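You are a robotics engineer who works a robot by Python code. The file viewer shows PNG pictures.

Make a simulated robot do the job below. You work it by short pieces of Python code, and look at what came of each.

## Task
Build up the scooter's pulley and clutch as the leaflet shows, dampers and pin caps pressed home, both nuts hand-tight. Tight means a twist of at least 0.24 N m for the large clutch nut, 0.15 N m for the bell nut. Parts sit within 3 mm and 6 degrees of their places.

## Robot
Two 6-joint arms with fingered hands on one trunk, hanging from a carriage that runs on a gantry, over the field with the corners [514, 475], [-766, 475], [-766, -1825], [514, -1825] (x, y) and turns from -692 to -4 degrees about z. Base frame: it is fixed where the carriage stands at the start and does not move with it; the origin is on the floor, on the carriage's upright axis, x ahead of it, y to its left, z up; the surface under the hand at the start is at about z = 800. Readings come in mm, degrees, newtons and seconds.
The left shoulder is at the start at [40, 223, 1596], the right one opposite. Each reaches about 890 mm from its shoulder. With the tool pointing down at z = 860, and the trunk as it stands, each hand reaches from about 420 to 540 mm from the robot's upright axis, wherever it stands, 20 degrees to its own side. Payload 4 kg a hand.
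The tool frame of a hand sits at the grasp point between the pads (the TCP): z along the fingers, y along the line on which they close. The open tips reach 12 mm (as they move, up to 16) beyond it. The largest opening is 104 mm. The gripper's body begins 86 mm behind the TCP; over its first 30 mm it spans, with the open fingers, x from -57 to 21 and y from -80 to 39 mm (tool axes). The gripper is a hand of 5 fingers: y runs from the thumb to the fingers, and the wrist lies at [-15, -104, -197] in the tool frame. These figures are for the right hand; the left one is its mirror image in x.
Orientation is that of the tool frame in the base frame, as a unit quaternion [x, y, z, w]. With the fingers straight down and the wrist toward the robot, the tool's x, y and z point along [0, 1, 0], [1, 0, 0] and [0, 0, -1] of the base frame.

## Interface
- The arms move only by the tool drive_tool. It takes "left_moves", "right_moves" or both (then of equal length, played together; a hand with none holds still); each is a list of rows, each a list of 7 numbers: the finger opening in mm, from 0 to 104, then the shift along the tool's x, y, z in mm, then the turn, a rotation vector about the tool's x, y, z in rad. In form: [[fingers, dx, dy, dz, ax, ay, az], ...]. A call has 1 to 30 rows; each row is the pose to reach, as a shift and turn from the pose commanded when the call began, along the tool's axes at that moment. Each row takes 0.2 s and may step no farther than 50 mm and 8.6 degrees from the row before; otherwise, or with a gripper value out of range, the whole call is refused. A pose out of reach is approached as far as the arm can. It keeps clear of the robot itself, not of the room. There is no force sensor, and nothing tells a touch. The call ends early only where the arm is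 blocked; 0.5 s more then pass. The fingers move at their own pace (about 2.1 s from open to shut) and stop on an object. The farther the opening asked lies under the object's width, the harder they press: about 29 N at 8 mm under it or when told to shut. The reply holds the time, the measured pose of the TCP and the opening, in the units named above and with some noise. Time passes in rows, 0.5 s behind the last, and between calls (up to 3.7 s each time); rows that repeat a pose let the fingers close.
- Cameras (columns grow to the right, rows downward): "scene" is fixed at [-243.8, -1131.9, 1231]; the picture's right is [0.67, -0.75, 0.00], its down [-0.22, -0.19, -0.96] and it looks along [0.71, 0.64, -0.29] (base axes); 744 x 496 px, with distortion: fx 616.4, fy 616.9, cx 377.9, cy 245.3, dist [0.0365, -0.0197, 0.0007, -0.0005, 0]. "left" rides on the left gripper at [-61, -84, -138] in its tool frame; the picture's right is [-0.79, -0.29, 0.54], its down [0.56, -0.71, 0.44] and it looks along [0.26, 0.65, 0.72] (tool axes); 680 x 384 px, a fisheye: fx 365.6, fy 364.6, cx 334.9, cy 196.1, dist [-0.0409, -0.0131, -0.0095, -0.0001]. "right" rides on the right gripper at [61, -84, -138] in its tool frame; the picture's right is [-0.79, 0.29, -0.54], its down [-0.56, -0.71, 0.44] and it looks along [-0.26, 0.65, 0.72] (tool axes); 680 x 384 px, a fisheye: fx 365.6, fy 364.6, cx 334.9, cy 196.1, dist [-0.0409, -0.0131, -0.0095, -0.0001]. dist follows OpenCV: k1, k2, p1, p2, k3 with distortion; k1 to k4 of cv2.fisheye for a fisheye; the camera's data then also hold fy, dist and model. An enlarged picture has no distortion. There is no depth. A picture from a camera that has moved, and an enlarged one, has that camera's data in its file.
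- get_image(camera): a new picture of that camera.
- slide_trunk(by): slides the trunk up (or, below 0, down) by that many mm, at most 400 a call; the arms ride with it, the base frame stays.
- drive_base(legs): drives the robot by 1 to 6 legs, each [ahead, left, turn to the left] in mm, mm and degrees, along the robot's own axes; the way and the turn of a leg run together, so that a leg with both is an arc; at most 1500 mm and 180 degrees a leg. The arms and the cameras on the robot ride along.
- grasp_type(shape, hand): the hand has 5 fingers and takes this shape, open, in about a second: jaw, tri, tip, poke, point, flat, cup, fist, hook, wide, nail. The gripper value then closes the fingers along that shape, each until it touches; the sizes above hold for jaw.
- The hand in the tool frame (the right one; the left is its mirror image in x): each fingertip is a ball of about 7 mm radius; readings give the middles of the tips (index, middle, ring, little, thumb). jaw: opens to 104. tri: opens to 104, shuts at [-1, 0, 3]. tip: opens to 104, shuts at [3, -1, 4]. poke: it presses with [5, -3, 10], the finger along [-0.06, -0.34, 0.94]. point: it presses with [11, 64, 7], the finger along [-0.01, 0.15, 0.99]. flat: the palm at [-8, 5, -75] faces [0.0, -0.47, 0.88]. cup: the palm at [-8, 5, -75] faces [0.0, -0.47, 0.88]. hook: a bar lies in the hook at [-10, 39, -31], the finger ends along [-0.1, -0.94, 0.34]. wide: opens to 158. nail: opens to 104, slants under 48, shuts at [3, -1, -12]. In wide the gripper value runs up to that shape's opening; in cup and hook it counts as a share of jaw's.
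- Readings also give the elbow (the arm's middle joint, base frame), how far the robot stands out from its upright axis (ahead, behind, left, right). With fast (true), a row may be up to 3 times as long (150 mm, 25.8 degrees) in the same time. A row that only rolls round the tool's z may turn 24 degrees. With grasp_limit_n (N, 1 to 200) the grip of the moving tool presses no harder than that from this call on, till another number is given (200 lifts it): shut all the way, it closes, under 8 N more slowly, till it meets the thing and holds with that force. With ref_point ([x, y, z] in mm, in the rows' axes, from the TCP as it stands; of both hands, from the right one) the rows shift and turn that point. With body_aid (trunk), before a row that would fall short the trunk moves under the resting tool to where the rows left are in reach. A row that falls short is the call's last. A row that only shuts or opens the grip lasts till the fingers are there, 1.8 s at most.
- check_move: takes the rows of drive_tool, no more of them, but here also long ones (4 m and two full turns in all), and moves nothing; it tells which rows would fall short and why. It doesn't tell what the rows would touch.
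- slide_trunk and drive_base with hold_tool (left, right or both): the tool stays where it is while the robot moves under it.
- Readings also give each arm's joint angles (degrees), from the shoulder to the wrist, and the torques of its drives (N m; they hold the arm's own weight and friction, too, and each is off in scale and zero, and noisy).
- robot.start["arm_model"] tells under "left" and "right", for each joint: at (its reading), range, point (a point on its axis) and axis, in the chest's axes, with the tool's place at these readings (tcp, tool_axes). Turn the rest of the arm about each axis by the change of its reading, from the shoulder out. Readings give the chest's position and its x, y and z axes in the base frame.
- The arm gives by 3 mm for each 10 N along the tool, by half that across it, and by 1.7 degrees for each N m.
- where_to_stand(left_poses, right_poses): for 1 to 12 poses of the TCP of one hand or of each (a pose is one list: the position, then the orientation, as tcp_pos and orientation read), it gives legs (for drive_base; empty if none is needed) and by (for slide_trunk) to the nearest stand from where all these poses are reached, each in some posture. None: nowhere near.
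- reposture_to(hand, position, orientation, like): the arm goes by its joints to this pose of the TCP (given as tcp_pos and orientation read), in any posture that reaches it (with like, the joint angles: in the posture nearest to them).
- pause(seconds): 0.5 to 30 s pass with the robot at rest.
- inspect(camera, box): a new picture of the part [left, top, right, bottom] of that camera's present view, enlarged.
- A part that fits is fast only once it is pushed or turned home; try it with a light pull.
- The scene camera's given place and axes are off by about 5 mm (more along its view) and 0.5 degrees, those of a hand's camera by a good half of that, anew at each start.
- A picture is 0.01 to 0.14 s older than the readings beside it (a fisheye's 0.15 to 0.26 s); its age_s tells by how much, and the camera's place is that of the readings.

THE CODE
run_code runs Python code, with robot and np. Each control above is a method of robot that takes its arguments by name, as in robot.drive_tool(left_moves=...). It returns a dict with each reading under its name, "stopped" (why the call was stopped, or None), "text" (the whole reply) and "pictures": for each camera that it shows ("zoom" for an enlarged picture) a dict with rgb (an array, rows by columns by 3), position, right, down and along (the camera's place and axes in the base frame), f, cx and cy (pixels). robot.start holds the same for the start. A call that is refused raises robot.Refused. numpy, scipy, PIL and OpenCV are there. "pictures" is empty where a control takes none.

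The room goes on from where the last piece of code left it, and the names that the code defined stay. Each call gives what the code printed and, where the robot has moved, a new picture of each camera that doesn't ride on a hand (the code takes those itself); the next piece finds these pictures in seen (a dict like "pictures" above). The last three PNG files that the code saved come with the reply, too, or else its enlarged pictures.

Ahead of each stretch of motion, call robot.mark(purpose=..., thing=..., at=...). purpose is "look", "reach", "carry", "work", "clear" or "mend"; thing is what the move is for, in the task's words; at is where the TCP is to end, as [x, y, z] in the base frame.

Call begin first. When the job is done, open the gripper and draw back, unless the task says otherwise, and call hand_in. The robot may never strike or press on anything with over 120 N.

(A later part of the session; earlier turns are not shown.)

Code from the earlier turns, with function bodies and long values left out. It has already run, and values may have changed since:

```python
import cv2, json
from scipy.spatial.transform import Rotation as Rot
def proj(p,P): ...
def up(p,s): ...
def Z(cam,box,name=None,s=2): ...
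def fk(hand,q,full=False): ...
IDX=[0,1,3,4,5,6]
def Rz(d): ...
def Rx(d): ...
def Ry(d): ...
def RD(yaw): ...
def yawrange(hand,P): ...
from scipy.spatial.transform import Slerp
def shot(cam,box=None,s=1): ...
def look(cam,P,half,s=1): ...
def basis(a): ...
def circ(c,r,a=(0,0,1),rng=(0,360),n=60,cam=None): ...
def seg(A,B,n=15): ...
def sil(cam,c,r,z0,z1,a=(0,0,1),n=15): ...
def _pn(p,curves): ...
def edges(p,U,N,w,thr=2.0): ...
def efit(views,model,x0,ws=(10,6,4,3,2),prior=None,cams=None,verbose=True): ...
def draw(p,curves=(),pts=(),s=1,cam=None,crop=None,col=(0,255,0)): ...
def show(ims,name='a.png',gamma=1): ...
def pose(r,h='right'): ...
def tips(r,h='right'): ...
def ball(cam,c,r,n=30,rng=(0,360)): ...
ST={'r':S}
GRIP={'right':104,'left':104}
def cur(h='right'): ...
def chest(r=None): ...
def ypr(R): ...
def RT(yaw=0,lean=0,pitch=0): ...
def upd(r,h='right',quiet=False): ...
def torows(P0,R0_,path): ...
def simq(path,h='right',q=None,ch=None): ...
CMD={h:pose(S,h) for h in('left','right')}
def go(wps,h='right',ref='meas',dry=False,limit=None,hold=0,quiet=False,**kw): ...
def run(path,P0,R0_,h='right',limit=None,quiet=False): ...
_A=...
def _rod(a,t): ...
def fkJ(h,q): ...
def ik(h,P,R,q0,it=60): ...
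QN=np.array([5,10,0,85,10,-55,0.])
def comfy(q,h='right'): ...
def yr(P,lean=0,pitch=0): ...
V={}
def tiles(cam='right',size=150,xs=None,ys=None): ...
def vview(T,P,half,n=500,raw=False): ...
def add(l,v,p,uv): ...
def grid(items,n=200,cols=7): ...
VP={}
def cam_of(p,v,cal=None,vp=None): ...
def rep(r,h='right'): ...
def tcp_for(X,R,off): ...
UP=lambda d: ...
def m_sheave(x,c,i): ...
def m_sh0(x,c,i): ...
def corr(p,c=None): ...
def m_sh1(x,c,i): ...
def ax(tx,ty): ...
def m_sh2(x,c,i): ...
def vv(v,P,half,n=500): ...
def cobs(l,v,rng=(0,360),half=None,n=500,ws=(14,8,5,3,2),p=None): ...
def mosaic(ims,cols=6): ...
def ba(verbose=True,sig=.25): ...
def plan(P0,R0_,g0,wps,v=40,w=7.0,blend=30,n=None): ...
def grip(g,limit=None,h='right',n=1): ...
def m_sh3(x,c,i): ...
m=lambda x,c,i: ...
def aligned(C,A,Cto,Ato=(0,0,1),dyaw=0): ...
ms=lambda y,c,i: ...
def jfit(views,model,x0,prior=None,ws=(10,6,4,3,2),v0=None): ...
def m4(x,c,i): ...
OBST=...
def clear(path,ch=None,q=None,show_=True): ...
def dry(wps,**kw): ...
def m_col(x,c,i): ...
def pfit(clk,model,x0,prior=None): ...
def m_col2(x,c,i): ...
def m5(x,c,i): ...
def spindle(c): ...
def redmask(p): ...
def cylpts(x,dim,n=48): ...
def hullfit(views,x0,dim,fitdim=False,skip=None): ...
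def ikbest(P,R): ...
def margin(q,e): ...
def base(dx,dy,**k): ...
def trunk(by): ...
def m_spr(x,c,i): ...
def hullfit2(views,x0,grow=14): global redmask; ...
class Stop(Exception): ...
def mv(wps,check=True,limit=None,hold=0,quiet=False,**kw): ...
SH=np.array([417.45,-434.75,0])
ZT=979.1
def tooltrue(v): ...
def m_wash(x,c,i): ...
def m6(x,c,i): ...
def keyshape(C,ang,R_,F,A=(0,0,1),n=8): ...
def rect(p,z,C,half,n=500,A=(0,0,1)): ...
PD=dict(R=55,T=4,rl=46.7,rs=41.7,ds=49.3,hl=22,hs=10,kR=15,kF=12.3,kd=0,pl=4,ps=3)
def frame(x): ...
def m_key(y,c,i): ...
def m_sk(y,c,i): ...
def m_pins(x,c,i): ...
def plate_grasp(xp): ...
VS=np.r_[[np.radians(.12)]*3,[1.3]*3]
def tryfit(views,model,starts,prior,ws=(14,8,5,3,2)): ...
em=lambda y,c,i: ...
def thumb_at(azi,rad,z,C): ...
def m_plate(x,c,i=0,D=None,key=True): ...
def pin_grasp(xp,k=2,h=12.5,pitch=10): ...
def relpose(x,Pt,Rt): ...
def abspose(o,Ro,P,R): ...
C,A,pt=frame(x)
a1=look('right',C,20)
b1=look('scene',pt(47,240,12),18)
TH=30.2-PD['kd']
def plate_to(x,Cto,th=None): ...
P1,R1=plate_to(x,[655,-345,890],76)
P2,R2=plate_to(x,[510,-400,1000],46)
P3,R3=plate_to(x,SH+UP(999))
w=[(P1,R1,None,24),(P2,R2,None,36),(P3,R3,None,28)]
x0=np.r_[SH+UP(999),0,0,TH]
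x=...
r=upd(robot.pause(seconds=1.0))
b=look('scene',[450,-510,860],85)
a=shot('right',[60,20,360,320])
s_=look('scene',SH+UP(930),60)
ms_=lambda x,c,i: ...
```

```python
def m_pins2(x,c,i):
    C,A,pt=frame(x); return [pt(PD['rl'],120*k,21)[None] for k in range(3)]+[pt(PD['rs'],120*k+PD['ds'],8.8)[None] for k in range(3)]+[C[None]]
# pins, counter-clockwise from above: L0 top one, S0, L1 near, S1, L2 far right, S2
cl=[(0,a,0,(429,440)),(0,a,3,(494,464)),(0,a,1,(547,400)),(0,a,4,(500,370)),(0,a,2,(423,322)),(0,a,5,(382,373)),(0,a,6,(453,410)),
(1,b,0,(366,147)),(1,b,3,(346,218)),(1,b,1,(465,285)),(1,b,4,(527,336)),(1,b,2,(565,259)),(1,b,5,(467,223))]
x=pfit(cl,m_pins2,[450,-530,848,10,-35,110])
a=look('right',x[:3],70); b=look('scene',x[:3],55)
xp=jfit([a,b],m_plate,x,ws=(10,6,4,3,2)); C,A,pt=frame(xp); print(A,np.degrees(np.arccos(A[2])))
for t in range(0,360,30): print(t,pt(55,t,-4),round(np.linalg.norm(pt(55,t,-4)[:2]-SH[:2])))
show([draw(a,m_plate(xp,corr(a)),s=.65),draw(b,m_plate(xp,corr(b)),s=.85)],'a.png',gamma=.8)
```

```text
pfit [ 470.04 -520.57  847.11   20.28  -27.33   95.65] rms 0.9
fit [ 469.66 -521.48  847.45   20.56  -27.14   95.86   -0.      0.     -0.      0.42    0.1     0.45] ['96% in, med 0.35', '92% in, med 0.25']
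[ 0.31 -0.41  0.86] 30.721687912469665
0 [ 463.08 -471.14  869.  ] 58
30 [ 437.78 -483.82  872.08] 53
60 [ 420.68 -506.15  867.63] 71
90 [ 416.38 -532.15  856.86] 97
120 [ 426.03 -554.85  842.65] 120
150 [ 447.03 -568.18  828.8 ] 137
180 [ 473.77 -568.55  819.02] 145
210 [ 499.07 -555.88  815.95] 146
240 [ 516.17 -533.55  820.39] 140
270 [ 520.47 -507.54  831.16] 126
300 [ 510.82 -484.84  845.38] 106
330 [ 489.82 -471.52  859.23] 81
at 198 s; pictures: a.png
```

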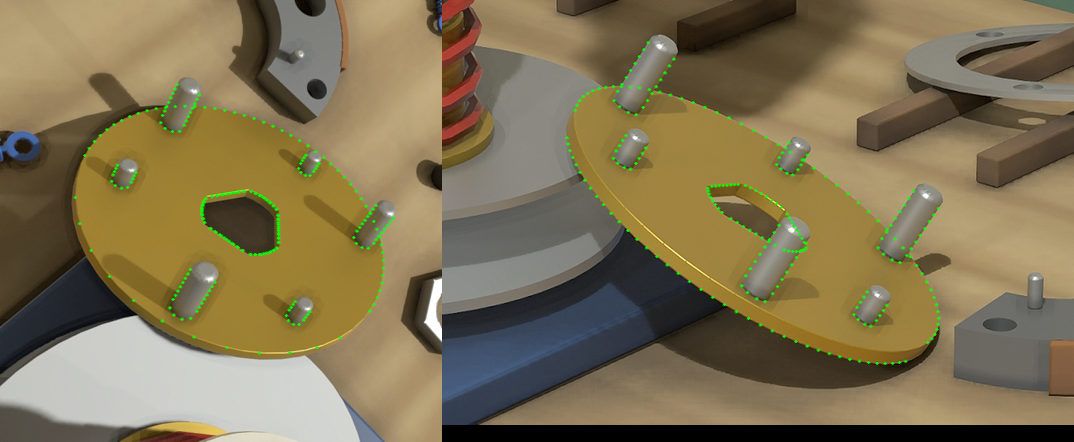

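```python
def hand_tri(g):
    h=g/2
    ch=[[((0,-h-7,0),9),((1,-h-12,-25),10),((4,-36-g/6,-58),13),((5,-42,-85),20)],
        [((7,h+7,2),7.5),((9,h+21,-12),9),((10,g/3+33,-38),10),((10,25,-80),13)],
        [((-10,h+7,2),7.5),((-10,h+24,-9),9),((-10,g/3+38,-36),10),((-10,25,-80),13)],
        [((-26,-5,-62),7.5),((-28,7,-44),9),((-30,34,-50),10),((-30,22,-85),13)],
        [((-42,-8,-68),7.5),((-45,4,-52),8.5),((-48,26,-57),9.5),((-47,18,-90),12)]]
    S_=[]
    for c in ch:
        for (p,r1),(q,r2) in zip(c[:-1],c[1:]):
            for t in(0,.5): S_.append((*(np.array(p)*(1-t)+np.array(q)*t),r1*(1-t)+r2*t-(1 if t else 0)))
        S_.append((*c[-1][0],c[-1][1]))
    S_+=[(x_,y_,z_,17) for x_ in(5,-20,-42) for y_,z_ in((-5,-105),(-25,-115))]+[(-15,-104,-197,50),(-15,-85,-170,42),(-15,-55,-130,40),(61,-84,-138,22),(38,-88,-150,15)]
    return np.array(S_,float)
P,R=cur(); b=look('scene',P+R@[0,-30,-90],150); H=hand_tri(0); c=corr(b)
im=draw(b,s=1.3)
for s_ in H:
    X=P+R@s_[:3]; u=proj(c,X)[0]*1.3; cv2.circle(im,(int(u[0]),int(u[1])),int(s_[3]*c['f']*1.3/((X-c['position'])@c['along'])),(0,255,0),1)
show(im[:,200:800],'a.png',gamma=.8)
def dcyl(X,c,r,z0,z1):
    dr=np.linalg.norm(X[:,:2]-c,axis=1)-r; dz=np.maximum(z0-X[:,2],X[:,2]-z1); return np.where((dr>0)|(dz>0),np.hypot(np.maximum(dr,0),np.maximum(dz,0)),np.maximum(dr,dz))
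def dbox(X,lo,hi):
    d=np.maximum(np.array(lo)-X,X-np.array(hi)); return np.where((d>0).any(1),np.linalg.norm(np.maximum(d,0),axis=1),d.max(1))
WORLD={'board':lambda X:dbox(X,[332,-905,700],[727,-100,816.1]),'mat':lambda X:dbox(X,[298,-1000,700],[925,-60,803]),'base':lambda X:dbox(X,[342,-510,800],[493,-359,826.5]),
'sheaves':lambda X:dcyl(X,SH[:2],65,836,866.5),'spring':lambda X:dcyl(X,SH[:2],31,860,928),'thread':lambda X:dcyl(X,SH[:2],15,920,942),'spindle':lambda X:dcyl(X,SH[:2],6,920,ZT),
'nut':lambda X:dcyl(X,[375,-577],20,810,826),'d1':lambda X:dcyl(X,[418,-620],6,810,828),'d2':lambda X:dcyl(X,[342,-657],6,810,828),'shoe1':lambda X:dcyl(X,[510,-606],42,810,839),'bell':lambda X:dcyl(X,[672,-668],61,810,858)}
def hclear(P,R,g,H=None,skip=()):
    H=hand_tri(g) if H is None else H; X=H[:,:3]@R.T+P; return {k:(f(X)-H[:,3]).min() for k,f in WORLD.items() if k not in skip}
def dish(xp,t,psi,pitch,roll,rg=41.5):
    C,A,pt=frame(xp); X=pt(rg,t,-2); rad=pt(1,t)-C; R=np.c_[np.cross(-A,-rad),-A,-rad]
    R=R@Ry(psi)@Rx(pitch)@Rz(roll); return X-R@[-1,0,1.5],R
res=[]
for t in(78,84,90,96):
  for psi in range(-40,41,10):
    for pitch in(-20,-10,0,10,20):
      for roll in(-10,0,10):
        P,R=dish(xp,t,psi,pitch,roll); c1=hclear(P,R,20); c2=hclear(P-R[:,2]*25,R,20); k=min(c1,key=c1.get); res.append((round(min(c1[k],min(c2.values())),1),k,t,psi,pitch,roll))
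res.sort(reverse=True); print(res[:8]); print([x for x in res if x[5]==0 and x[4]==0][:8]); print([x for x in res if x[5]==0 and abs(x[3])<=20][:8])
```

```text
[(np.float64(8.1), 'sheaves', 90, -10, -20, 10), (np.float64(7.6), 'base', 96, 0, -20, 10), (np.float64(6.4), 'base', 96, 10, -20, -10), (np.float64(5.9), 'sheaves', 84, -10, -20, 0), (np.float64(5.8), 'sheaves', 96, 10, -20, 10), (np.float64(5.6), 'base', 90, 0, -20, 0), (np.float64(5.4), 'sheaves', 84, -20, -20, 10), (np.float64(5.4), 'nut', 84, -20, -20, 0)]
[(np.float64(-3.2), 'base', 84, 0, 0, 0), (np.float64(-3.7), 'board', 84, -20, 0, 0), (np.float64(-4.2), 'board', 90, -10, 0, 0), (np.float64(-4.5), 'base', 78, -30, 0, 0), (np.float64(-4.7), 'board', 96, 0, 0, 0), (np.float64(-5.1), 'base', 78, -20, 0, 0), (np.float64(-5.5), 'sheaves', 90, 10, 0, 0), (np.float64(-5.7), 'base', 84, -10, 0, 0)]
[(np.float64(5.9), 'sheaves', 84, -10, -20, 0), (np.float64(5.6), 'base', 90, 0, -20, 0), (np.float64(5.4), 'nut', 84, -20, -20, 0), (np.float64(5.3), 'base', 96, 10, -20, 0), (np.float64(4.8), 'base', 96, 20, -20, 0), (np.float64(4.6), 'sheaves', 90, 10, -20, 0), (np.float64(4.4), 'nut', 90, -10, -20, 0), (np.float64(3.5), 'nut', 96, 0, -20, 0)]
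at 198 s; pictures: a.png
```

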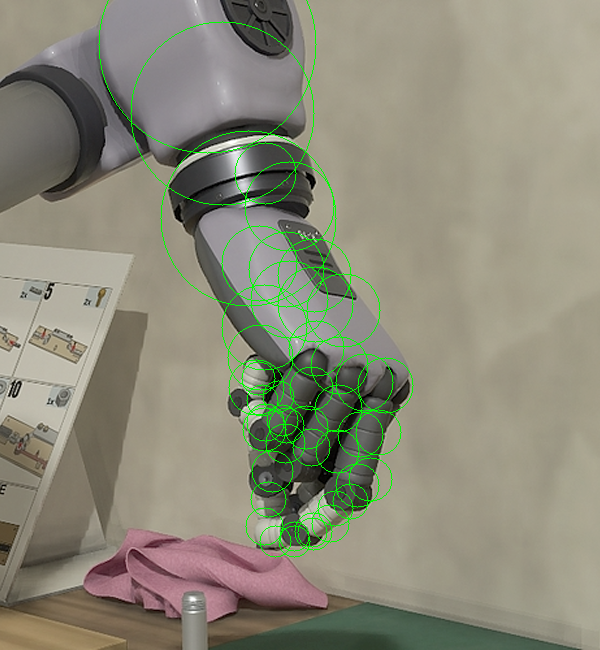

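```python
import inspect as _insp
names=['shot','look','tiles','vv','corr','proj','onz','tri','circ','efit','jfit','tryfit','pfit','tooltrue','draw','show','frame','relpose','abspose','plate_to','aligned','RT','ypr','tcp_for','cur','tips','mv','dry','clear','grip','base','trunk','upd','ik','ikbest','margin','simq','hand_tri','hclear','dish','m_plate','m_pins','m_pins2','keyshape','spindle','up','rect','sil','seg','ax']
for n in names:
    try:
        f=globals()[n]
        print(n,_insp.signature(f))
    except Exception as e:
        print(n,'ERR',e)
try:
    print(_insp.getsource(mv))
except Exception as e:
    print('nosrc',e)
print(type(WORLD), type(OBST))
p=robot.get_image(camera='scene')
from PIL import Image
Image.fromarray(p['pictures']['scene']['rgb']).save('s0.png')
p=robot.get_image(camera='right')
Image.fromarray(p['pictures']['right']['rgb']).save('r0.png')
print(p['text'])
```

```text
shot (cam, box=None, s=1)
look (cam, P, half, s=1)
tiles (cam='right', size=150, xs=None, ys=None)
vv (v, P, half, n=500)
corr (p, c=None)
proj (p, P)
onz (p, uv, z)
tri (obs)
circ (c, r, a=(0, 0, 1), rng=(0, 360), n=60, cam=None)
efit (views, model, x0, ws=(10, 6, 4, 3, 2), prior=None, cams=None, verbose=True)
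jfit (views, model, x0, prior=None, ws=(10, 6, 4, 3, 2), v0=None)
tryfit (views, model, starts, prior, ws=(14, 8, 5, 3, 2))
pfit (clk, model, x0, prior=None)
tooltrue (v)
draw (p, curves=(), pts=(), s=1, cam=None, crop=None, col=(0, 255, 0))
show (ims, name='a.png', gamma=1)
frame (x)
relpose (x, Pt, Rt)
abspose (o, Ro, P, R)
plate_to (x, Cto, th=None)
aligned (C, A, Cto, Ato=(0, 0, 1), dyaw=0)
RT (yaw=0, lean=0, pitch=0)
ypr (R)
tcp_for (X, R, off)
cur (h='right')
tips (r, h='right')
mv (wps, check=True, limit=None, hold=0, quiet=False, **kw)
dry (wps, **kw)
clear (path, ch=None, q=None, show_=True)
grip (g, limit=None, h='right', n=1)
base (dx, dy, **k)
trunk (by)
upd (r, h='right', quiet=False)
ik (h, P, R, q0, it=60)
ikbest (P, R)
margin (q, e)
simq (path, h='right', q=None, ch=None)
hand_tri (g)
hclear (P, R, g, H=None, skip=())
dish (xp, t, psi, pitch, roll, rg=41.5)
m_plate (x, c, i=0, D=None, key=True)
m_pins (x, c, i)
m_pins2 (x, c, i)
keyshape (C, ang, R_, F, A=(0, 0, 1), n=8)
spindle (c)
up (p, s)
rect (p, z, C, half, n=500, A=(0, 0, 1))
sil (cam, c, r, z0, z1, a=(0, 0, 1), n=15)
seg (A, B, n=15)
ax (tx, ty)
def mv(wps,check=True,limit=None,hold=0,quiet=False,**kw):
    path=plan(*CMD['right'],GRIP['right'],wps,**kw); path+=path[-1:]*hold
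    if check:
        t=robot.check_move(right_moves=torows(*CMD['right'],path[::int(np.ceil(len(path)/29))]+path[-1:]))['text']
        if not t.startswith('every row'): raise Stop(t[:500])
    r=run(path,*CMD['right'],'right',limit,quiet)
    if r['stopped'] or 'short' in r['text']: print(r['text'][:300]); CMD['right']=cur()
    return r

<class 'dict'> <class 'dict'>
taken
at 198 s; pictures: s0.png, r0.png
```

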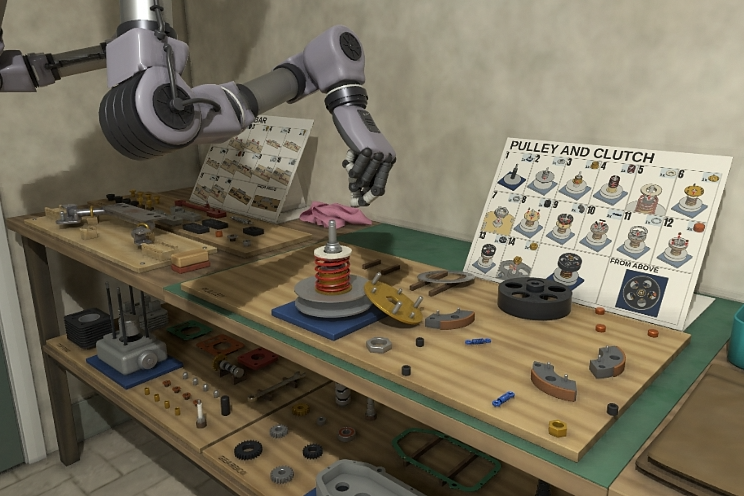

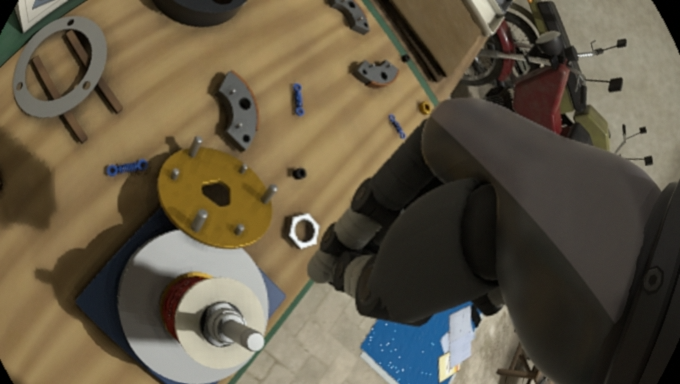

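```python
print({k:(np.shape(v)) for k,v in WORLD.items()}); print(OBST); print(PD)
```

```text
{'board': (), 'mat': (), 'base': (), 'sheaves': (), 'spring': (), 'thread': (), 'spindle': (), 'nut': (), 'd1': (), 'd2': (), 'shoe1': (), 'bell': ()}
{'spindle': (array([ 417.35, -434.45]), 6, 979.4), 'sleeve': (array([ 417.35, -434.45]), 15, 941), 'hub': (array([ 417.45, -434.75]), 31, 928), 'disc': (array([ 417.35, -434.45]), 66, 867), 'bell': ((672, -668), 62, 858)}
{'R': np.float64(54.93008670400489), 'T': np.float64(4.035864595267883), 'rl': np.float64(47.04123015243828), 'rs': np.float64(42.03182545500214), 'ds': np.float64(48.98135577443415), 'hl': 21, 'hs': 9, 'kR': np.float64(15.06536291166387), 'kF': np.float64(12.445841344125775), 'kd': np.float64(-5.972795376005111), 'pl': np.float64(3.982168744027898), 'ps': np.float64(2.961982334029006)}
at 198 s; pictures: none, as the robot has not moved
```

```python
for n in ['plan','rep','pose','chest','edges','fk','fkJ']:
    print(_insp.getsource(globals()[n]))
print(_A['right'][3], IDX, QN)
print(robot.start.keys()); print(ST['r'].keys())
print(ST['r']['text'])
a=look('scene',xp[:3],80); b=look('right',xp[:3],90)
show([a],'a.png'); show([b],'b.png')
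```

```text
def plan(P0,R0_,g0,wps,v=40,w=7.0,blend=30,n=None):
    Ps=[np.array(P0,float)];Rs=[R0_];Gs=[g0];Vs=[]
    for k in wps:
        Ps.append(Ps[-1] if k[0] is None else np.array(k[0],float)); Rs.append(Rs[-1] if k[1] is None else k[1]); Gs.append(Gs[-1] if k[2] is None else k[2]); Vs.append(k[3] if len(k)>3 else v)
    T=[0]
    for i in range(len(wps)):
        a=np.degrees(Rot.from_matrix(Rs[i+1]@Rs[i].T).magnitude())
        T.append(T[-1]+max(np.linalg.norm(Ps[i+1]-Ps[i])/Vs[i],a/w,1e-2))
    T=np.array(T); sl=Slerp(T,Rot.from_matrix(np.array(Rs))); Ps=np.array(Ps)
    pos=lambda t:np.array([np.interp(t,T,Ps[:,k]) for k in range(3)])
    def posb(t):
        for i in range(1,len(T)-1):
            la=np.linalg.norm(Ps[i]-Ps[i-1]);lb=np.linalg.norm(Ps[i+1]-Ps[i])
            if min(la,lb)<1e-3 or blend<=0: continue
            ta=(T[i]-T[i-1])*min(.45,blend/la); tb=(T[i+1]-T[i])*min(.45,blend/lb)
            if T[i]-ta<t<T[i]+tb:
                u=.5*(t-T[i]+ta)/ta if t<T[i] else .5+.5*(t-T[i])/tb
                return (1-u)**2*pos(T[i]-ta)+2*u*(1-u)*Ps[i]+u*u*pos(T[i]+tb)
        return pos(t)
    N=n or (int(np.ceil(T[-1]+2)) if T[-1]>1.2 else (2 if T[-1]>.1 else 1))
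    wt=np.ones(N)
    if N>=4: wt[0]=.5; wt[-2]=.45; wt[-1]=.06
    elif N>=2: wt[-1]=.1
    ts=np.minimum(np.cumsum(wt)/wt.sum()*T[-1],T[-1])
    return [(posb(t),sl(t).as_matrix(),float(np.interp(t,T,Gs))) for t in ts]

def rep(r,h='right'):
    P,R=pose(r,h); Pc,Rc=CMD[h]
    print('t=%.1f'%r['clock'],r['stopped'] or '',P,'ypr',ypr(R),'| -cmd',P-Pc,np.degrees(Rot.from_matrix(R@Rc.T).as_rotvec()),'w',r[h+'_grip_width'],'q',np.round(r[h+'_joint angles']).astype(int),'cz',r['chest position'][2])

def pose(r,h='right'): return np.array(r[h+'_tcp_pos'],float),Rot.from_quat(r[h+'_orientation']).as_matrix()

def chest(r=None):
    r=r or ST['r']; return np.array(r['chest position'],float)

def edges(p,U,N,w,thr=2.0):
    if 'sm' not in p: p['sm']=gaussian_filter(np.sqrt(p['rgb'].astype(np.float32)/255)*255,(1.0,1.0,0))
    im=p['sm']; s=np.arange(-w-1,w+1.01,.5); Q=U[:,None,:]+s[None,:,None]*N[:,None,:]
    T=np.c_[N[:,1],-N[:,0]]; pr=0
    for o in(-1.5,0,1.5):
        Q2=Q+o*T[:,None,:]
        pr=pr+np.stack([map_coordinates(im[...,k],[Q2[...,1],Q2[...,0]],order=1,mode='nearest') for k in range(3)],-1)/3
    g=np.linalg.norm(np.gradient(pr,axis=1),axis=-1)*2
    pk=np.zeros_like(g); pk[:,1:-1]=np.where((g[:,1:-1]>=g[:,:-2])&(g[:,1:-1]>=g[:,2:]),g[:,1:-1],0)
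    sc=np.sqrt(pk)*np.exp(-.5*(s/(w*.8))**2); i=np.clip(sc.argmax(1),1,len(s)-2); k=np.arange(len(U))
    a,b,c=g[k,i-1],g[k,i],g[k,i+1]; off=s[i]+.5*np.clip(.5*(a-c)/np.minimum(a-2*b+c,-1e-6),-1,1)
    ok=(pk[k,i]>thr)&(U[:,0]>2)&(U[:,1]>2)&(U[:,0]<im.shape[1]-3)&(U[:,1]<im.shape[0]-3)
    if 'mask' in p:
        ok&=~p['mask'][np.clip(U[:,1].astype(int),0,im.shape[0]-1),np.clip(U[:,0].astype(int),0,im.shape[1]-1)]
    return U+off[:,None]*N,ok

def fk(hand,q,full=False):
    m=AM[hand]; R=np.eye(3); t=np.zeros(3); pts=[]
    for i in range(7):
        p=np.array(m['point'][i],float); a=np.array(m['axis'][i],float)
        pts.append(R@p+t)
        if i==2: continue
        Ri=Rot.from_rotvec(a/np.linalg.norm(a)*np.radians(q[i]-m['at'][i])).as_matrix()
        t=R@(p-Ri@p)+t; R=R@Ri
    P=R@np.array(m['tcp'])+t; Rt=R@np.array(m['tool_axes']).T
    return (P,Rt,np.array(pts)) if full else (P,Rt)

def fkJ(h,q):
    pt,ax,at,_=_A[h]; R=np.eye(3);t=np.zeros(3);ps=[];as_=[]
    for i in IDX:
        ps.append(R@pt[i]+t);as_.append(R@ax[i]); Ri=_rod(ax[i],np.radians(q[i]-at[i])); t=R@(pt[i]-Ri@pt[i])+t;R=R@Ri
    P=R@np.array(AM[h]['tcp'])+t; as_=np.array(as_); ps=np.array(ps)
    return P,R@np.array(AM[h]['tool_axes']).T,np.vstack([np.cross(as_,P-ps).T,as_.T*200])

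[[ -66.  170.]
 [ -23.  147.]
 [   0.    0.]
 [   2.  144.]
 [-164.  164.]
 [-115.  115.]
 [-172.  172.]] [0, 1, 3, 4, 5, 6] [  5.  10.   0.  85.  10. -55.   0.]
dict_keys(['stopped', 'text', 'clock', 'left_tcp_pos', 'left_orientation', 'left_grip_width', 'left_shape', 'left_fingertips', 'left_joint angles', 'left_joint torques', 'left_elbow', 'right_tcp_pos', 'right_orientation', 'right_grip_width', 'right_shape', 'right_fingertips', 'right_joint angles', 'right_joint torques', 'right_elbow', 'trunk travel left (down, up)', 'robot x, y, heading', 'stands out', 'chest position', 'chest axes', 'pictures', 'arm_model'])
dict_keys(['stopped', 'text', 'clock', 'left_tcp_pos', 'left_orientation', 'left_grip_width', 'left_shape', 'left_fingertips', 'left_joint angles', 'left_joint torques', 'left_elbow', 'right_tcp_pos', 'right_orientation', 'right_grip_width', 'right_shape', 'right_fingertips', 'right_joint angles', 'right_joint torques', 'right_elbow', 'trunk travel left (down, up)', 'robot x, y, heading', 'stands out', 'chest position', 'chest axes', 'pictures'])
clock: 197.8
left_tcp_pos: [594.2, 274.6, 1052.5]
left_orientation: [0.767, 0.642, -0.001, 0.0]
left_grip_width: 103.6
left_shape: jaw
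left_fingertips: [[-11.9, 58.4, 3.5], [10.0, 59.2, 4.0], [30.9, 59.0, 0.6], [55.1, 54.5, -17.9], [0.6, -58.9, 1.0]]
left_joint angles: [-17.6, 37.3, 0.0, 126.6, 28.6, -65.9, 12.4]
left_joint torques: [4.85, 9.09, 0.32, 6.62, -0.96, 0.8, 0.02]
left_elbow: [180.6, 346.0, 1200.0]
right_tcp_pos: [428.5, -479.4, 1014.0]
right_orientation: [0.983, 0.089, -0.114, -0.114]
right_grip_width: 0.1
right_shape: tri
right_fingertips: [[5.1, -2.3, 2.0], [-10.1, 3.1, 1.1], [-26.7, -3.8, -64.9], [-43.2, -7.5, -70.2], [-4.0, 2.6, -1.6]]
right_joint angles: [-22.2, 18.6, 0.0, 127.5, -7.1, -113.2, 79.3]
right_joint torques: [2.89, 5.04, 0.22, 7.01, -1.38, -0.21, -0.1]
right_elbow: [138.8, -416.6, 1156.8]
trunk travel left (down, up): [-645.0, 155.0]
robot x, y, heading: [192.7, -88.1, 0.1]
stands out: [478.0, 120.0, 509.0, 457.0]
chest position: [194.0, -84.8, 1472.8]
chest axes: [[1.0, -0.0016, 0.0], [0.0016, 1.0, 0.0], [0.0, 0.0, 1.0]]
at 198 s; pictures: a.png, b.png
```

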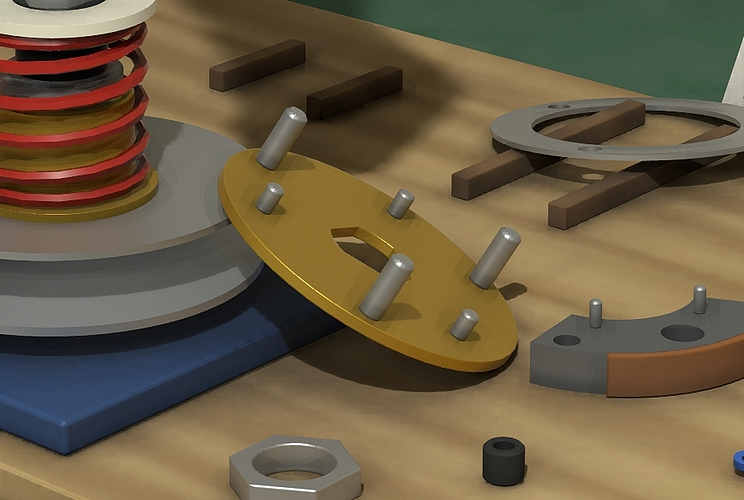

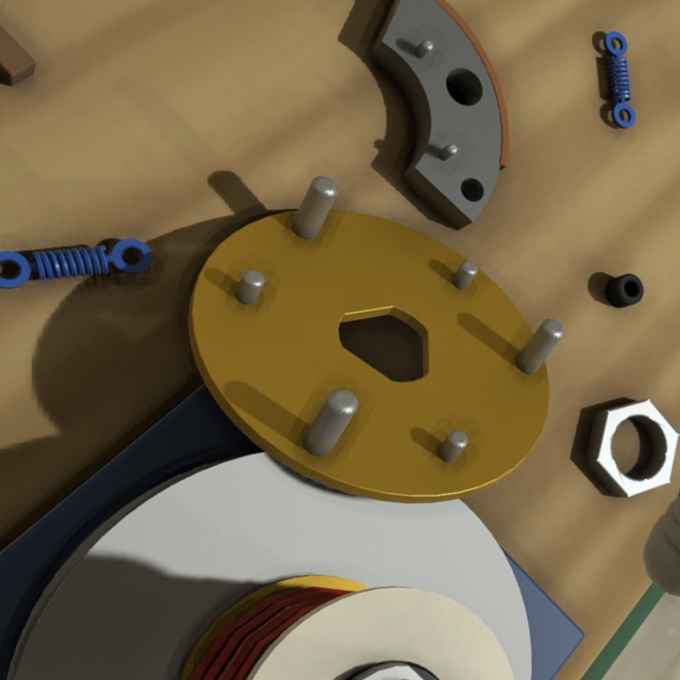

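```python
np.set_printoptions(precision=2,suppress=True,linewidth=200)
Pg,Rg=dish(xp,90,-5,-18,5)
print(Pg,Rg,hclear(Pg,Rg,16))
def placed(th,z,pitch=12,t=90,psi=-5,roll=0): return dish(np.r_[SH,z,0,0,th],t,psi,pitch,roll)
for th in(156.17,36.17):
    for pt_ in(8,12,18):
        P,R=placed(th,932.5,pt_); print(th,pt_,P,{k:round(v,1) for k,v in hclear(P,R,4).items() if v<25})
rng=np.random.default_rng(0)
def iksols(P,R,n=14):
    rg=_A['right'][3]; out=[]
    for k in range(n):
        q0=np.array([rng.uniform(-30,60),rng.uniform(0,70),0,rng.uniform(40,120),rng.uniform(-150,150),rng.uniform(-90,90),rng.uniform(-160,160)])
        q,e=ik('right',np.array(P,float),R,q0,50)
        if e<.5 and not any(abs(q-o).max()<3 for o in out): out.append(q)
    return out
for ch in([194,-85,1473],[0,-110,1473],[100,-110,1560],[0,-250,1560],[100,-200,1620]):
    ch=np.array(ch,float); print('chest',ch)
    for nm,(P,R) in dict(g=(Pg,Rg),p156=placed(156.17,932.5),p36=placed(36.17,932.5)).items():
        print('  ',nm,[q[IDX].round().astype(int).tolist() for q in iksols(P-ch,R)])
```

```text
[ 428.71 -531.39  855.56] [[ 0.13 -0.6   0.79]
 [-0.83  0.37  0.41]
 [-0.54 -0.71 -0.45]] {'board': np.float64(10.321468262722988), 'mat': np.float64(23.42146826272301), 'base': np.float64(7.40725597688623), 'sheaves': np.float64(7.8345240851583355), 'spring': np.float64(44.602899028058744), 'thread': np.float64(66.87814404765973), 'spindle': np.float64(75.59676993899156), 'nut': np.float64(11.071296018558858), 'd1': np.float64(72.94140663092945), 'd2': np.float64(83.8666744497018), 'shoe1': np.float64(55.122867402292385), 'bell': np.float64(198.68665923616015)}
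156.17 8 [ 412.61 -435.88   42.68] {}
156.17 12 [ 412.51 -435.87   42.65] {}
156.17 18 [ 412.36 -435.87   42.6 ] {}
36.17 8 [ 412.61 -435.88   42.68] {}
36.17 12 [ 412.51 -435.87   42.65] {}
36.17 18 [ 412.36 -435.87   42.6 ] {}
chest [ 194.  -85. 1473.]
   g [[-31, 42, 61, -69, 55, -66], [-34, 48, 86, 99, -48, 142]]
   p156 []
   p36 []
chest [   0. -110. 1473.]
   g [[5, 34, 40, -95, 65, -56], [2, 32, 67, 74, -68, 151]]
   p156 []
   p36 []
chest [ 100. -110. 1560.]
   g [[-3, 29, 52, 81, -60, 131], [2, 29, 21, -85, 61, -80]]
   p156 []
   p36 []
chest [   0. -250. 1560.]
   g [[5, 13, 58, 58, -58, 148], [8, 18, 32, -103, 52, -60]]
   p156 []
   p36 []
chest [ 100. -200. 1620.]
   g [[22, 19, 4, 84, -52, 101], [4, 18, 39, 76, -53, 124]]
   p156 []
   p36 []
at 198 s; pictures: none, as the robot has not moved
```

```python
def placed(th,z,pitch=12,t=90,psi=-5,roll=0): return dish(np.r_[SH[:2],z,0,0,th],t,psi,pitch,roll)
for th in(156.17,36.17):
    for pt_ in(8,12,18):
        P,R=placed(th,932.5,pt_); print(th,pt_,P,{k:float(round(v,1)) for k,v in hclear(P,R,4).items() if v<25})
for ch in([194,-85,1473],[0,-110,1473],[100,-110,1560],[0,-250,1560],[100,-200,1620]):
    ch=np.array(ch,float); print('chest',ch)
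    for nm,(P,R) in dict(g=(Pg,Rg),p156=placed(156.17,932.5),p96=placed(96.17,990),p36=placed(36.17,932.5)).items():
        print('  ',nm,[q[IDX].round().astype(int).tolist() for q in iksols(P-ch,R)])
```

```text
156.17 8 [ 401.15 -474.44  930.29] {'sheaves': 11.8, 'spring': 1.3, 'thread': 17.3}
156.17 12 [ 401.16 -474.42  930.19] {'sheaves': 8.7, 'spring': 0.7, 'thread': 16.7}
156.17 18 [ 401.17 -474.39  930.04] {'sheaves': 5.0, 'spring': -0.2, 'thread': 15.8, 'spindle': 24.8}
36.17 8 [ 391.23 -400.79  930.29] {'sheaves': 11.8, 'spring': 1.3, 'thread': 17.3}
36.17 12 [ 391.24 -400.8   930.19] {'sheaves': 8.7, 'spring': 0.7, 'thread': 16.7}
36.17 18 [ 391.27 -400.83  930.04] {'sheaves': 5.0, 'spring': -0.2, 'thread': 15.8, 'spindle': 24.8}
chest [ 194.  -85. 1473.]
   g [[-34, 48, 86, 99, -48, 142], [-31, 42, 61, -69, 55, -66]]
   p156 [[-23, 38, 44, -58, 85, -147], [-26, 46, 67, 127, -76, 52]]
   p96 [[-61, 41, 97, -151, -31, 3]]
   p36 [[-44, -14, 108, 87, 40, 102], [-42, -9, 84, -112, -45, -47]]
chest [   0. -110. 1473.]
   g [[5, 34, 40, -95, 65, -56], [2, 32, 67, 74, -68, 151]]
   p156 [[17, 31, 13, -81, 89, -144], [10, 34, 47, 103, -85, 64]]
   p96 [[-35, 17, 110, 41, -10, 152], [-34, 17, 94, -44, 10, -124]]
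   p36 [[-14, -12, 69, -101, -48, -65], [-16, -13, 94, 100, 47, 83]]
chest [ 100. -110. 1560.]
   g [[2, 29, 21, -85, 61, -80], [-3, 29, 52, 81, -60, 131]]
   p156 []
   p96 [[-38, 11, 80, -18, 25, -158]]
   p36 [[-18, -9, 52, -116, -52, -38], [-20, -13, 77, 80, 46, 112]]
chest [   0. -250. 1560.]
   g [[5, 13, 58, 58, -58, 148], [8, 18, 32, -103, 52, -60]]
   p156 [[14, 18, 35, 92, -75, 55]]
   p96 [[-26, -8, 77, -40, 16, -153], [-28, -5, 97, 64, -11, 107]]
   p36 []
chest [ 100. -200. 1620.]
   g [[4, 18, 39, 76, -53, 124]]
   p156 []
   p96 [[-30, -2, 65, -20, 31, -169], [-31, 12, 75, 159, -24, 27]]
   p36 []
at 198 s; pictures: none, as the robot has not moved
```

```python
res=[]
for t in(84,87,90,93,96):
  for psi in(-8,-4,0,4):
    for pit in(-10,-13,-16,-19):
      for ro in(0,4):
        P,R=dish(xp,t,psi,pit,ro); c=hclear(P,R,15); res.append((min(c.values()),t,psi,pit,ro,min(c,key=c.get)))
for pit in(-10,-13,-16,-19):
    print([ (round(float(r[0]),1),)+r[1:] for r in sorted([r for r in res if r[3]==pit],reverse=True)[:4]])
def hpath(path,skip=()):
    w={}
    for P,R,g in path:
        for k,v in hclear(P,R,g,skip=skip).items(): w[k]=min(w.get(k,1e9),v)
    return {k:float(round(v,1)) for k,v in w.items() if v<30}
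def plate_sdf(x):
    C,A,pt=frame(x)
    def f(X):
        d=X-C; h=d@A; r=np.linalg.norm(d-np.outer(h,A),axis=1); o=np.hypot(np.maximum(r-55,0),np.maximum(abs(h+2)-2,0))
        for k in range(3):
            for rr,tt,hh,pr in((47,120*k,21,4),(42,120*k+49,9,3)):
                e=X-pt(rr,tt); e=e-np.outer(e@A,A); o=np.minimum(o,np.hypot(np.maximum(np.linalg.norm(e,axis=1)-pr,0),np.maximum(abs(h-hh/2)-hh/2,0)))
        return o
    return f
WORLD['plate']=plate_sdf(xp)
Pg,Rg=dish(xp,90,-4,-14,3)
C,A,pt=frame(xp); rad=pt(1,90)-C
Ppre=Pg+rad*32
print(hpath([(Pg+rad*s,Rg,16) for s in np.arange(0,33,2)]))
P0_,R0_=CMD['right']; print(P0_,np.degrees(Rot.from_matrix(Rg@R0_.T).magnitude()))
Rm=Slerp([0,1],Rot.from_matrix([R0_,Rg]))([.55,.9]).as_matrix()
wps=[([395,-530,975],Rm[0],16),(Ppre+[-12,-4,35],Rm[1],16),(Ppre,Rg,16,20)]
path=dry(wps); print(hpath(path)); Q,E=simq(path); print(Q[:,IDX].round().astype(int))
```

```text
[(4.2, 90, -4, -10, 4, 'base'), (4.2, 90, 0, -10, 4, 'sheaves'), (4.2, 90, -8, -10, 4, 'base'), (4.0, 96, 0, -10, 4, 'base')]
[(5.4, 90, -4, -13, 4, 'base'), (5.4, 90, -8, -13, 4, 'base'), (5.2, 93, -4, -13, 4, 'base'), (5.2, 96, 0, -13, 4, 'nut')]
[(6.7, 90, -8, -16, 4, 'base'), (6.7, 90, -4, -16, 4, 'base'), (6.6, 93, -4, -16, 4, 'base'), (6.4, 93, 0, -16, 4, 'base')]
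[(8.0, 90, -8, -19, 4, 'base'), (8.0, 90, -4, -19, 4, 'base'), (7.8, 93, 0, -19, 4, 'base'), (7.7, 96, 4, -19, 4, 'base')]
{'board': 8.6, 'mat': 21.7, 'base': 5.1, 'sheaves': 7.0, 'nut': 9.9, 'plate': 3.8}
[ 429.34 -478.98 1013.29] 117.69841044834544
19 rows; ik err 117.8 q [ -66.   22.   89.   -2. -113.   86.] [-23. 108. 130. 164. -11. 158.] step 81.0 {'spindle': (39, 'tip'), 'disc': (19, 'tip'), 'table': (22, 13)}
right hand would fall short: row 6, 7, 8, 9, 10, 11, 12, 13, 14, 15, 16 (row 6: the arm can't take that pose from this posture; short by 4.0 mm and 3.0 degrees; another posture of the arm reaches the last pose; with body_aid the robot looks for a place from which the rows are in reach)
{'board': 16.1, 'mat': 29.2, 'base': 14.9, 'sheaves': 20.4, 'nut': 13.9, 'plate': 11.7}
[[ -23   22  128   -2 -113   86]
 [ -26   29  129   11 -112   99]
 [ -30   39  129   23 -107  113]
 [ -35   50  130   35  -98  126]
 [ -43   63  129   45  -83  139]
 [ -59   87  128   53  -56  158]
 [ -59   87  126   59  -51  157]
 [ -58   85  124   64  -48  156]
 [ -57   82  122   69  -44  154]
 [ -55   78  119   74  -44  151]
 [ -66   92  116   83  -21  155]
 [ -66  108  104  164  -11   90]
 [ -62   79  109   95  -26  144]
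 [ -57   71  105   99  -30  140]
 [ -53   66  101  104  -32  137]
 [ -49   60   97  107  -35  135]
 [ -44   54   91  108  -38  134]
 [ -42   51   89  109  -39  133]
 [ -42   51   89  109  -39  133]]
at 198 s; pictures: scene
```

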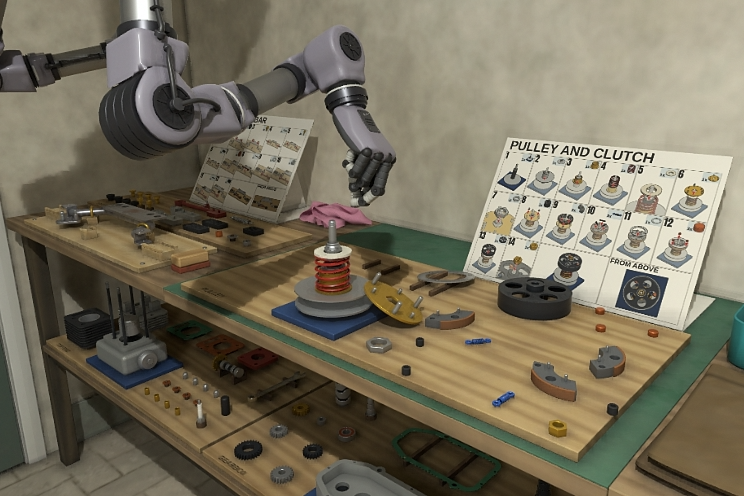

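```python
def plan_at(ch,wps,q=None,**kw):
    d=np.array(ch,float)-chest(); P0,R0_=CMD['right']; path=plan(P0+d,R0_,GRIP['right'],wps,**kw); Q,E=simq(path,ch=ch,q=q); return path,Q,E
xl=np.r_[470,-524,890,0,0,xp[5]]
Pl,Rl=dish(xl,90,-4,8,0)
Pa,Ra=placed(156.17,992,8,psi=-4); Pb,Rb=placed(156.17,932.5,8,psi=-4)
for bx,by in((-30,-110),(0,-110),(30,-110),(0,-150),(30,-150),(60,-150),(0,-190),(40,-190)):
    ch=np.array([bx,by,1473.])
    wps=[(Ppre+[-25,-4,45],Rm[1],16),(Ppre,Rg,16,20),(Pg,Rg,16),(Pl,Rl,4),(Pl+[-10,10,100],Rz(30)@Rl,4),(Pa,Ra,4),(Pb,Rb,4)]
    path,Q,E=plan_at(ch,wps); print(bx,by,E.max().round(1),Q.min(0)[IDX].round(),Q.max(0)[IDX].round(),abs(np.diff(Q,axis=0)).max().round())
```

```text
-30 -110 0.0 [ -21.   20.   48.   -3. -114.   68.] [ 12.  45. 126. 112. -16. 154.] 14.0
0 -110 0.0 [ -22.   20.   57.   -3. -114.   70.] [  5.  48. 127. 118. -14. 154.] 17.0
30 -110 0.0 [ -26.   21.   63.   -3. -114.   70.] [ -2.  51. 127. 126. -12. 155.] 23.0
0 -150 0.0 [ -22.   20.   67.   -3. -114.   76.] [ -0.  44. 127. 110. -13. 160.] 13.0
30 -150 0.0 [ -28.   20.   72.   -3. -114.   75.] [ -6.  48. 127. 116. -11. 160.] 15.0
60 -150 0.0 [ -33.   20.   76.   -3. -114.   74.] [-12.  51. 127. 124.  -9. 160.] 21.0
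0 -190 0.0 [ -23.   14.   74.   -4. -115.   80.] [ -3.  40. 127. 101. -14. 164.] 10.0
40 -190 0.0 [ -30.   16.   81.   -4. -114.   80.] [-11.  44. 127. 107. -11. 164.] 13.0
at 198 s; pictures: none, as the robot has not moved
```

```python
chn=np.array([-30,-130,1473.]); P0_,R0_=CMD['right']
q=np.array(ST['r']['right_joint angles'],float)
for s in np.linspace(0,1,12):
    q,e=ik('right',P0_-(chest()*(1-s)+chn*s),R0_,q)
print(q,e)
wps=[([392,-530,965],Rm[0],16),(Ppre+[-12,-4,35],Rm[1],16),(Ppre,Rg,16,20)]
path=plan(P0_,R0_,0,wps); Q,E=simq(path,ch=chn,q=q); print(Q[:,IDX].round().astype(int),E.max()); print(hpath(path)); clear(path,ch=chn,q=q)
```

```text
[  18.4     1.78    0.     85.67  -24.35 -108.72   68.37] 0.0012025906457994626
[[  18    3   86  -21 -110   72]
 [  18    6   87  -14 -112   78]
 [  17    9   87   -7 -113   86]
 [  16   12   88    1 -114   93]
 [  15   15   89    8 -114  101]
 [  13   18   90   17 -113  109]
 [  11   22   91   25 -111  116]
 [   9   25   92   32 -108  123]
 [   7   28   92   39 -104  130]
 [   4   31   92   46 -100  136]
 [   2   33   91   51  -94  140]
 [   0   34   90   56  -89  144]
 [  -2   35   89   60  -83  148]
 [  -4   36   87   64  -78  150]
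 [  -5   36   86   67  -73  153]
 [  -6   35   83   70  -68  154]
 [  -4   33   78   72  -64  154]
 [  -4   32   75   73  -62  154]
 [  -4   32   75   73  -62  154]] 0.007205016387826704
{'board': 16.1, 'mat': 29.2, 'base': 14.9, 'sheaves': 20.4, 'nut': 13.9, 'plate': 11.7}
19 rows; ik err 0.0 q [  -6.    3.   75.  -21. -114.   72.] [ 18.  36.  92.  73. -62. 154.] step 8.0 {'spindle': (38, 'tip'), 'disc': (19, 'tip'), 'table': (22, 13)}
at 198 s; pictures: none, as the robot has not moved
```

```python
robot.mark(purpose='mend',thing='drive plate',at=[float(v) for v in Ppre])
r=base(-222,-42,hold_tool='right')
print(r['text'][:200]); print(chest())
def jpath(P1,R1,g1,n=None,q0=None,lift=0,w=6.5,v=38):
    "tool path of an even joint move to P1,R1 (as waypoints)"
    q0=np.array(ST['r']['right_joint angles'],float) if q0 is None else q0; ch=chest(); P0,R0_=CMD['right']
    q0,_=ik('right',P0-ch,R0_,q0); Q,E=simq(plan(P0,R0_,0,[(P1,R1,0)]),q=q0); q1=Q[-1]
    out=[]
    for s in np.linspace(0,1,9)[1:]:
        p,r_=fk('right',q0*(1-s)+q1*s); out.append((p+ch+UP(lift*np.sin(np.pi*s)),r_,g1))
    out[-1]=(np.array(P1,float),R1,g1); return out
wps=jpath(Ppre+[-10,-4,28],Rm[1],16,lift=10)+[(Ppre,Rg,16,20)]
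path=dry(wps); print(hpath(path)); Q,E=simq(path); print(Q[:,IDX].round().astype(int)); print(np.array([p[0] for p in path]).round())
```

```text
base [192.7 -88.1   0.1] -> [ -23.7 -126.6   -0.1]
t=202.8  [ 428.1 -479.3 1012.1] ypr [-81.17 -12.26  14.04] | -cmd [-1.24 -0.32 -1.19] [0.05 0.18 0.19] w 0.1 q [  18    2    0   86  -24 -109   68] cz 1471.5
clock: 202.8
left_tcp_pos: [371.7, 233.6, 1052.8]
left_orientation: [0.767, 0.642, -0.001, 0.0]
left_grip_width: 103.6
left_shape: jaw
left_fingertips: [[-11.9, 58.4, 3.5], [10.0, 59.2, 4.0], [30.9, 5
[ -28.7 -124.2 1471.5]
20 rows; ik err 0.0 q [  -5.    4.   75.  -20. -108.   72.] [ 17.  35.  86.  74. -62. 153.] step 8.0 {'spindle': (26, 'tip'), 'sleeve': (25, 'tip'), 'hub': (13, 'tip'), 'disc': (16, 'tip'), 'table': (22, 13)}
every row is in reach
{'board': 16.1, 'mat': 29.2, 'base': 14.9, 'sheaves': 18.2, 'spring': 13.7, 'thread': 25.0, 'spindle': 25.3, 'nut': 13.9, 'plate': 11.7}
[[  17    4   86  -20 -108   72]
 [  15    7   86  -12 -105   78]
 [  14    9   86   -5 -102   85]
 [  12   12   86    2 -100   91]
 [  10   14   86    8  -97   97]
 [   9   16   86   15  -95  102]
 [   7   19   86   21  -92  108]
 [   6   21   86   26  -90  113]
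 [   4   23   86   32  -87  118]
 [   3   25   85   37  -85  123]
 [   2   27   85   42  -82  128]
 [   0   28   84   48  -80  132]
 [  -1   30   84   52  -77  137]
 [  -2   32   83   57  -75  141]
 [  -3   33   83   62  -73  145]
 [  -4   35   82   67  -71  149]
 [  -5   35   80   70  -68  152]
 [  -4   34   77   73  -64  153]
 [  -4   33   75   74  -62  153]
 [  -4   33   75   74  -62  153]]
[[ 430. -481. 1003.]
 [ 431. -486.  982.]
 [ 431. -489.  966.]
 [ 429. -492.  951.]
 [ 427. -495.  939.]
 [ 424. -497.  929.]
 [ 421. -500.  921.]
 [ 418. -502.  914.]
 [ 415. -505.  908.]
 [ 411. -509.  904.]
 [ 408. -513.  900.]
 [ 404. -517.  897.]
 [ 401. -522.  895.]
 [ 397. -527.  893.]
 [ 394. -532.  892.]
 [ 391. -538.  891.]
 [ 391. -541.  886.]
 [ 395. -540.  871.]
 [ 398. -539.  864.]
 [ 398. -539.  863.]]
at 203 s; pictures: scene
```

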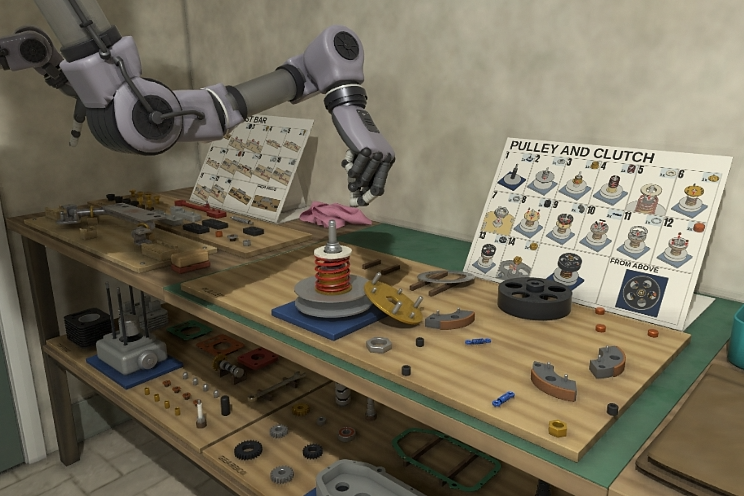

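```python
w0=jpath(Ppre+[-10,-4,28],Rm[1],16,lift=10)
wps=[(p+np.array([-18,-18,10])*np.sin(np.pi*(i+1)/8),r_,g) for i,(p,r_,g) in enumerate(w0)]+[(Ppre,Rg,16,20)]
path=dry(wps); print(hpath(path))
assert min(hpath(path).values())>10
r=mv(wps,hold=1)
print(r['right_fingertips'])
a=look('scene',Pg,70); b=look('right',Pg,70); c=shot('right')
H=hand_tri(16); P,R=cur(); X=H[:,:3]@R.T+P
show([draw(a,m_plate(xp,corr(a))+m_pins(xp,0,0),tips(r)[[0,1,4]])],'a.png'); show([draw(b,m_plate(xp,corr(b)),list(tips(r)[[0,1,4]])+[p[0] for p in m_pins(xp,0,0)])],'b.png'); show(c,'c.png')
```

```text
20 rows; ik err 0.0 q [  -5.    4.   75.  -19. -108.   72.] [ 17.  35.  90.  74. -62. 153.] step 8.0 {'spindle': (31, 'tip'), 'sleeve': (39, 'tip'), 'hub': (31, 'tip'), 'disc': (19, 'tip'), 'table': (22, 13)}
every row is in reach
{'board': 16.1, 'mat': 29.2, 'base': 14.9, 'sheaves': 20.4, 'nut': 13.9, 'plate': 11.7}
t=207.1  [ 396.5 -538.2  863.5] ypr [145.3  -51.81  49.28] | -cmd [-1.88  0.31  0.5 ] [0.17 0.08 0.22] w 14.4 q [ -4  33   0  75  74 -62 153] cz 1471.5
[[6.6, 14.4, 3.6], [-10.5, 14.9, 3.7], [-25.9, -6.5, -54.8], [-42.7, -10.3, -62.1], [0.5, -15.9, 2.7]]
at 207 s; pictures: scene, a.png, b.png, c.png
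```

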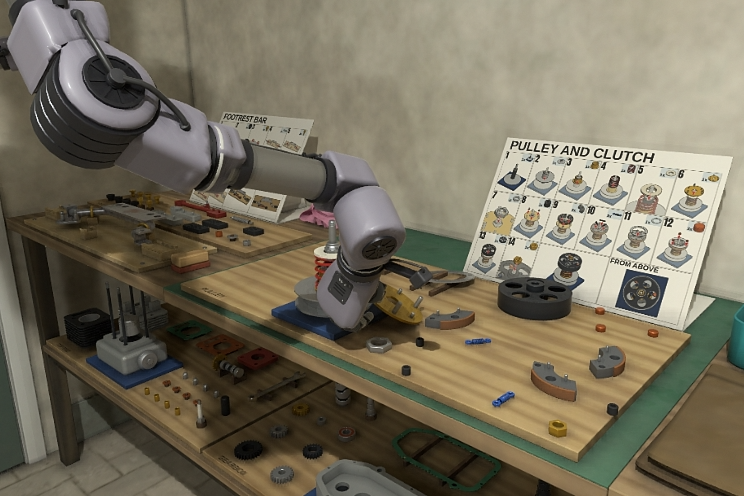

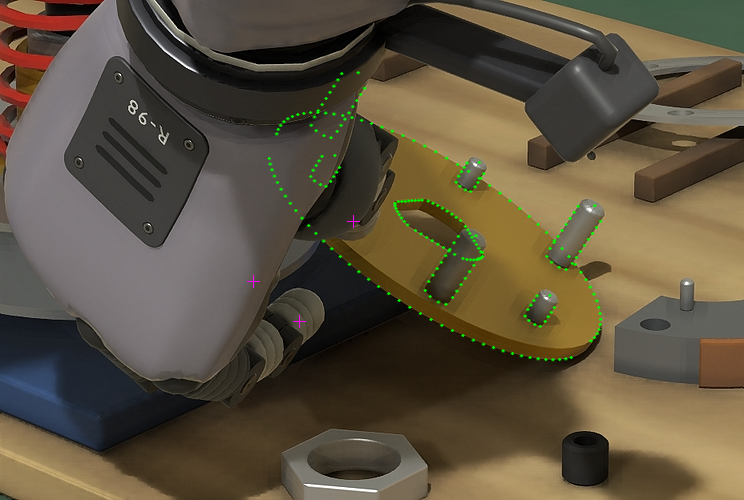

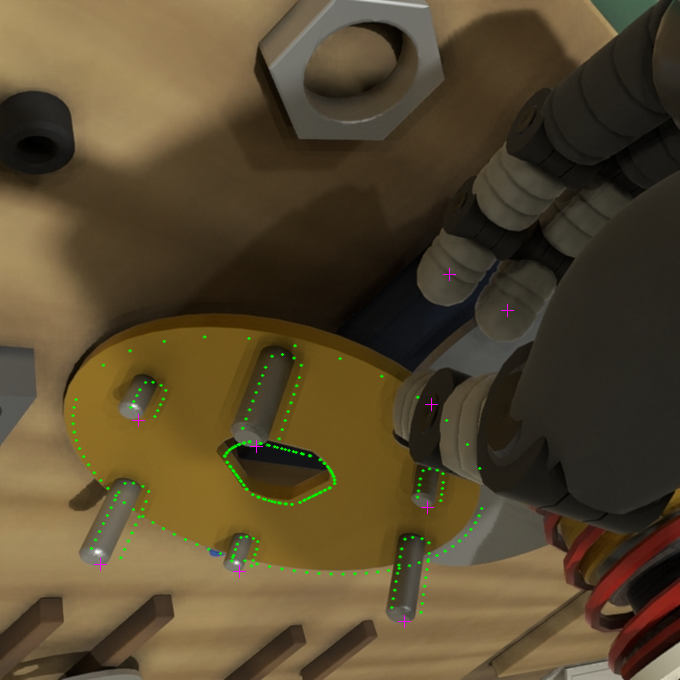

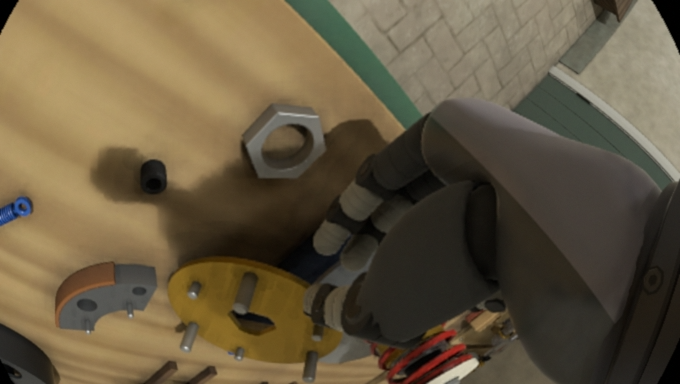

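```python
print(VS)
V['pre']=tiles('right',size=130,xs=[0,110,220,330,440,550],ys=[0,85,170,254])
b=look('right',xp[:3],70)
x_=jfit([b],lambda x,c,i:m_plate(xp,c,i),[0.],ws=(14,8,5,3,2)); VP['pre']=b['vp']; print(b['vp'])
Pt,Rt=tooltrue(b); print(Pt-CMD['right'][0],np.degrees(Rot.from_matrix(Rt@CMD['right'][1].T).as_rotvec()))
C,A,pt=frame(xp); T_=np.array(ST['r']['right_fingertips'])@Rt.T+Pt
print('tips h',(T_-C)@A,'r',np.linalg.norm(np.cross(T_-C,A),axis=1))
show([draw(b,m_plate(xp,corr(b)),[p[0] for p in m_pins(xp,0,0)])],'b.png',.8)
```

```text
[0.  0.  0.  1.3 1.3 1.3]
fit [ 0.    0.    0.   -0.    1.02  2.54  2.31] ['91% in, med 0.32']
[ 0.    0.   -0.    1.02  2.54  2.31]
[-0.51  3.54  1.  ] [0.15 0.1  0.25]
tips h [-17.6  -17.2   18.65  25.01  12.28] r [ 74.58  76.83 130.04 140.78  68.26]
at 207 s; pictures: b.png
```

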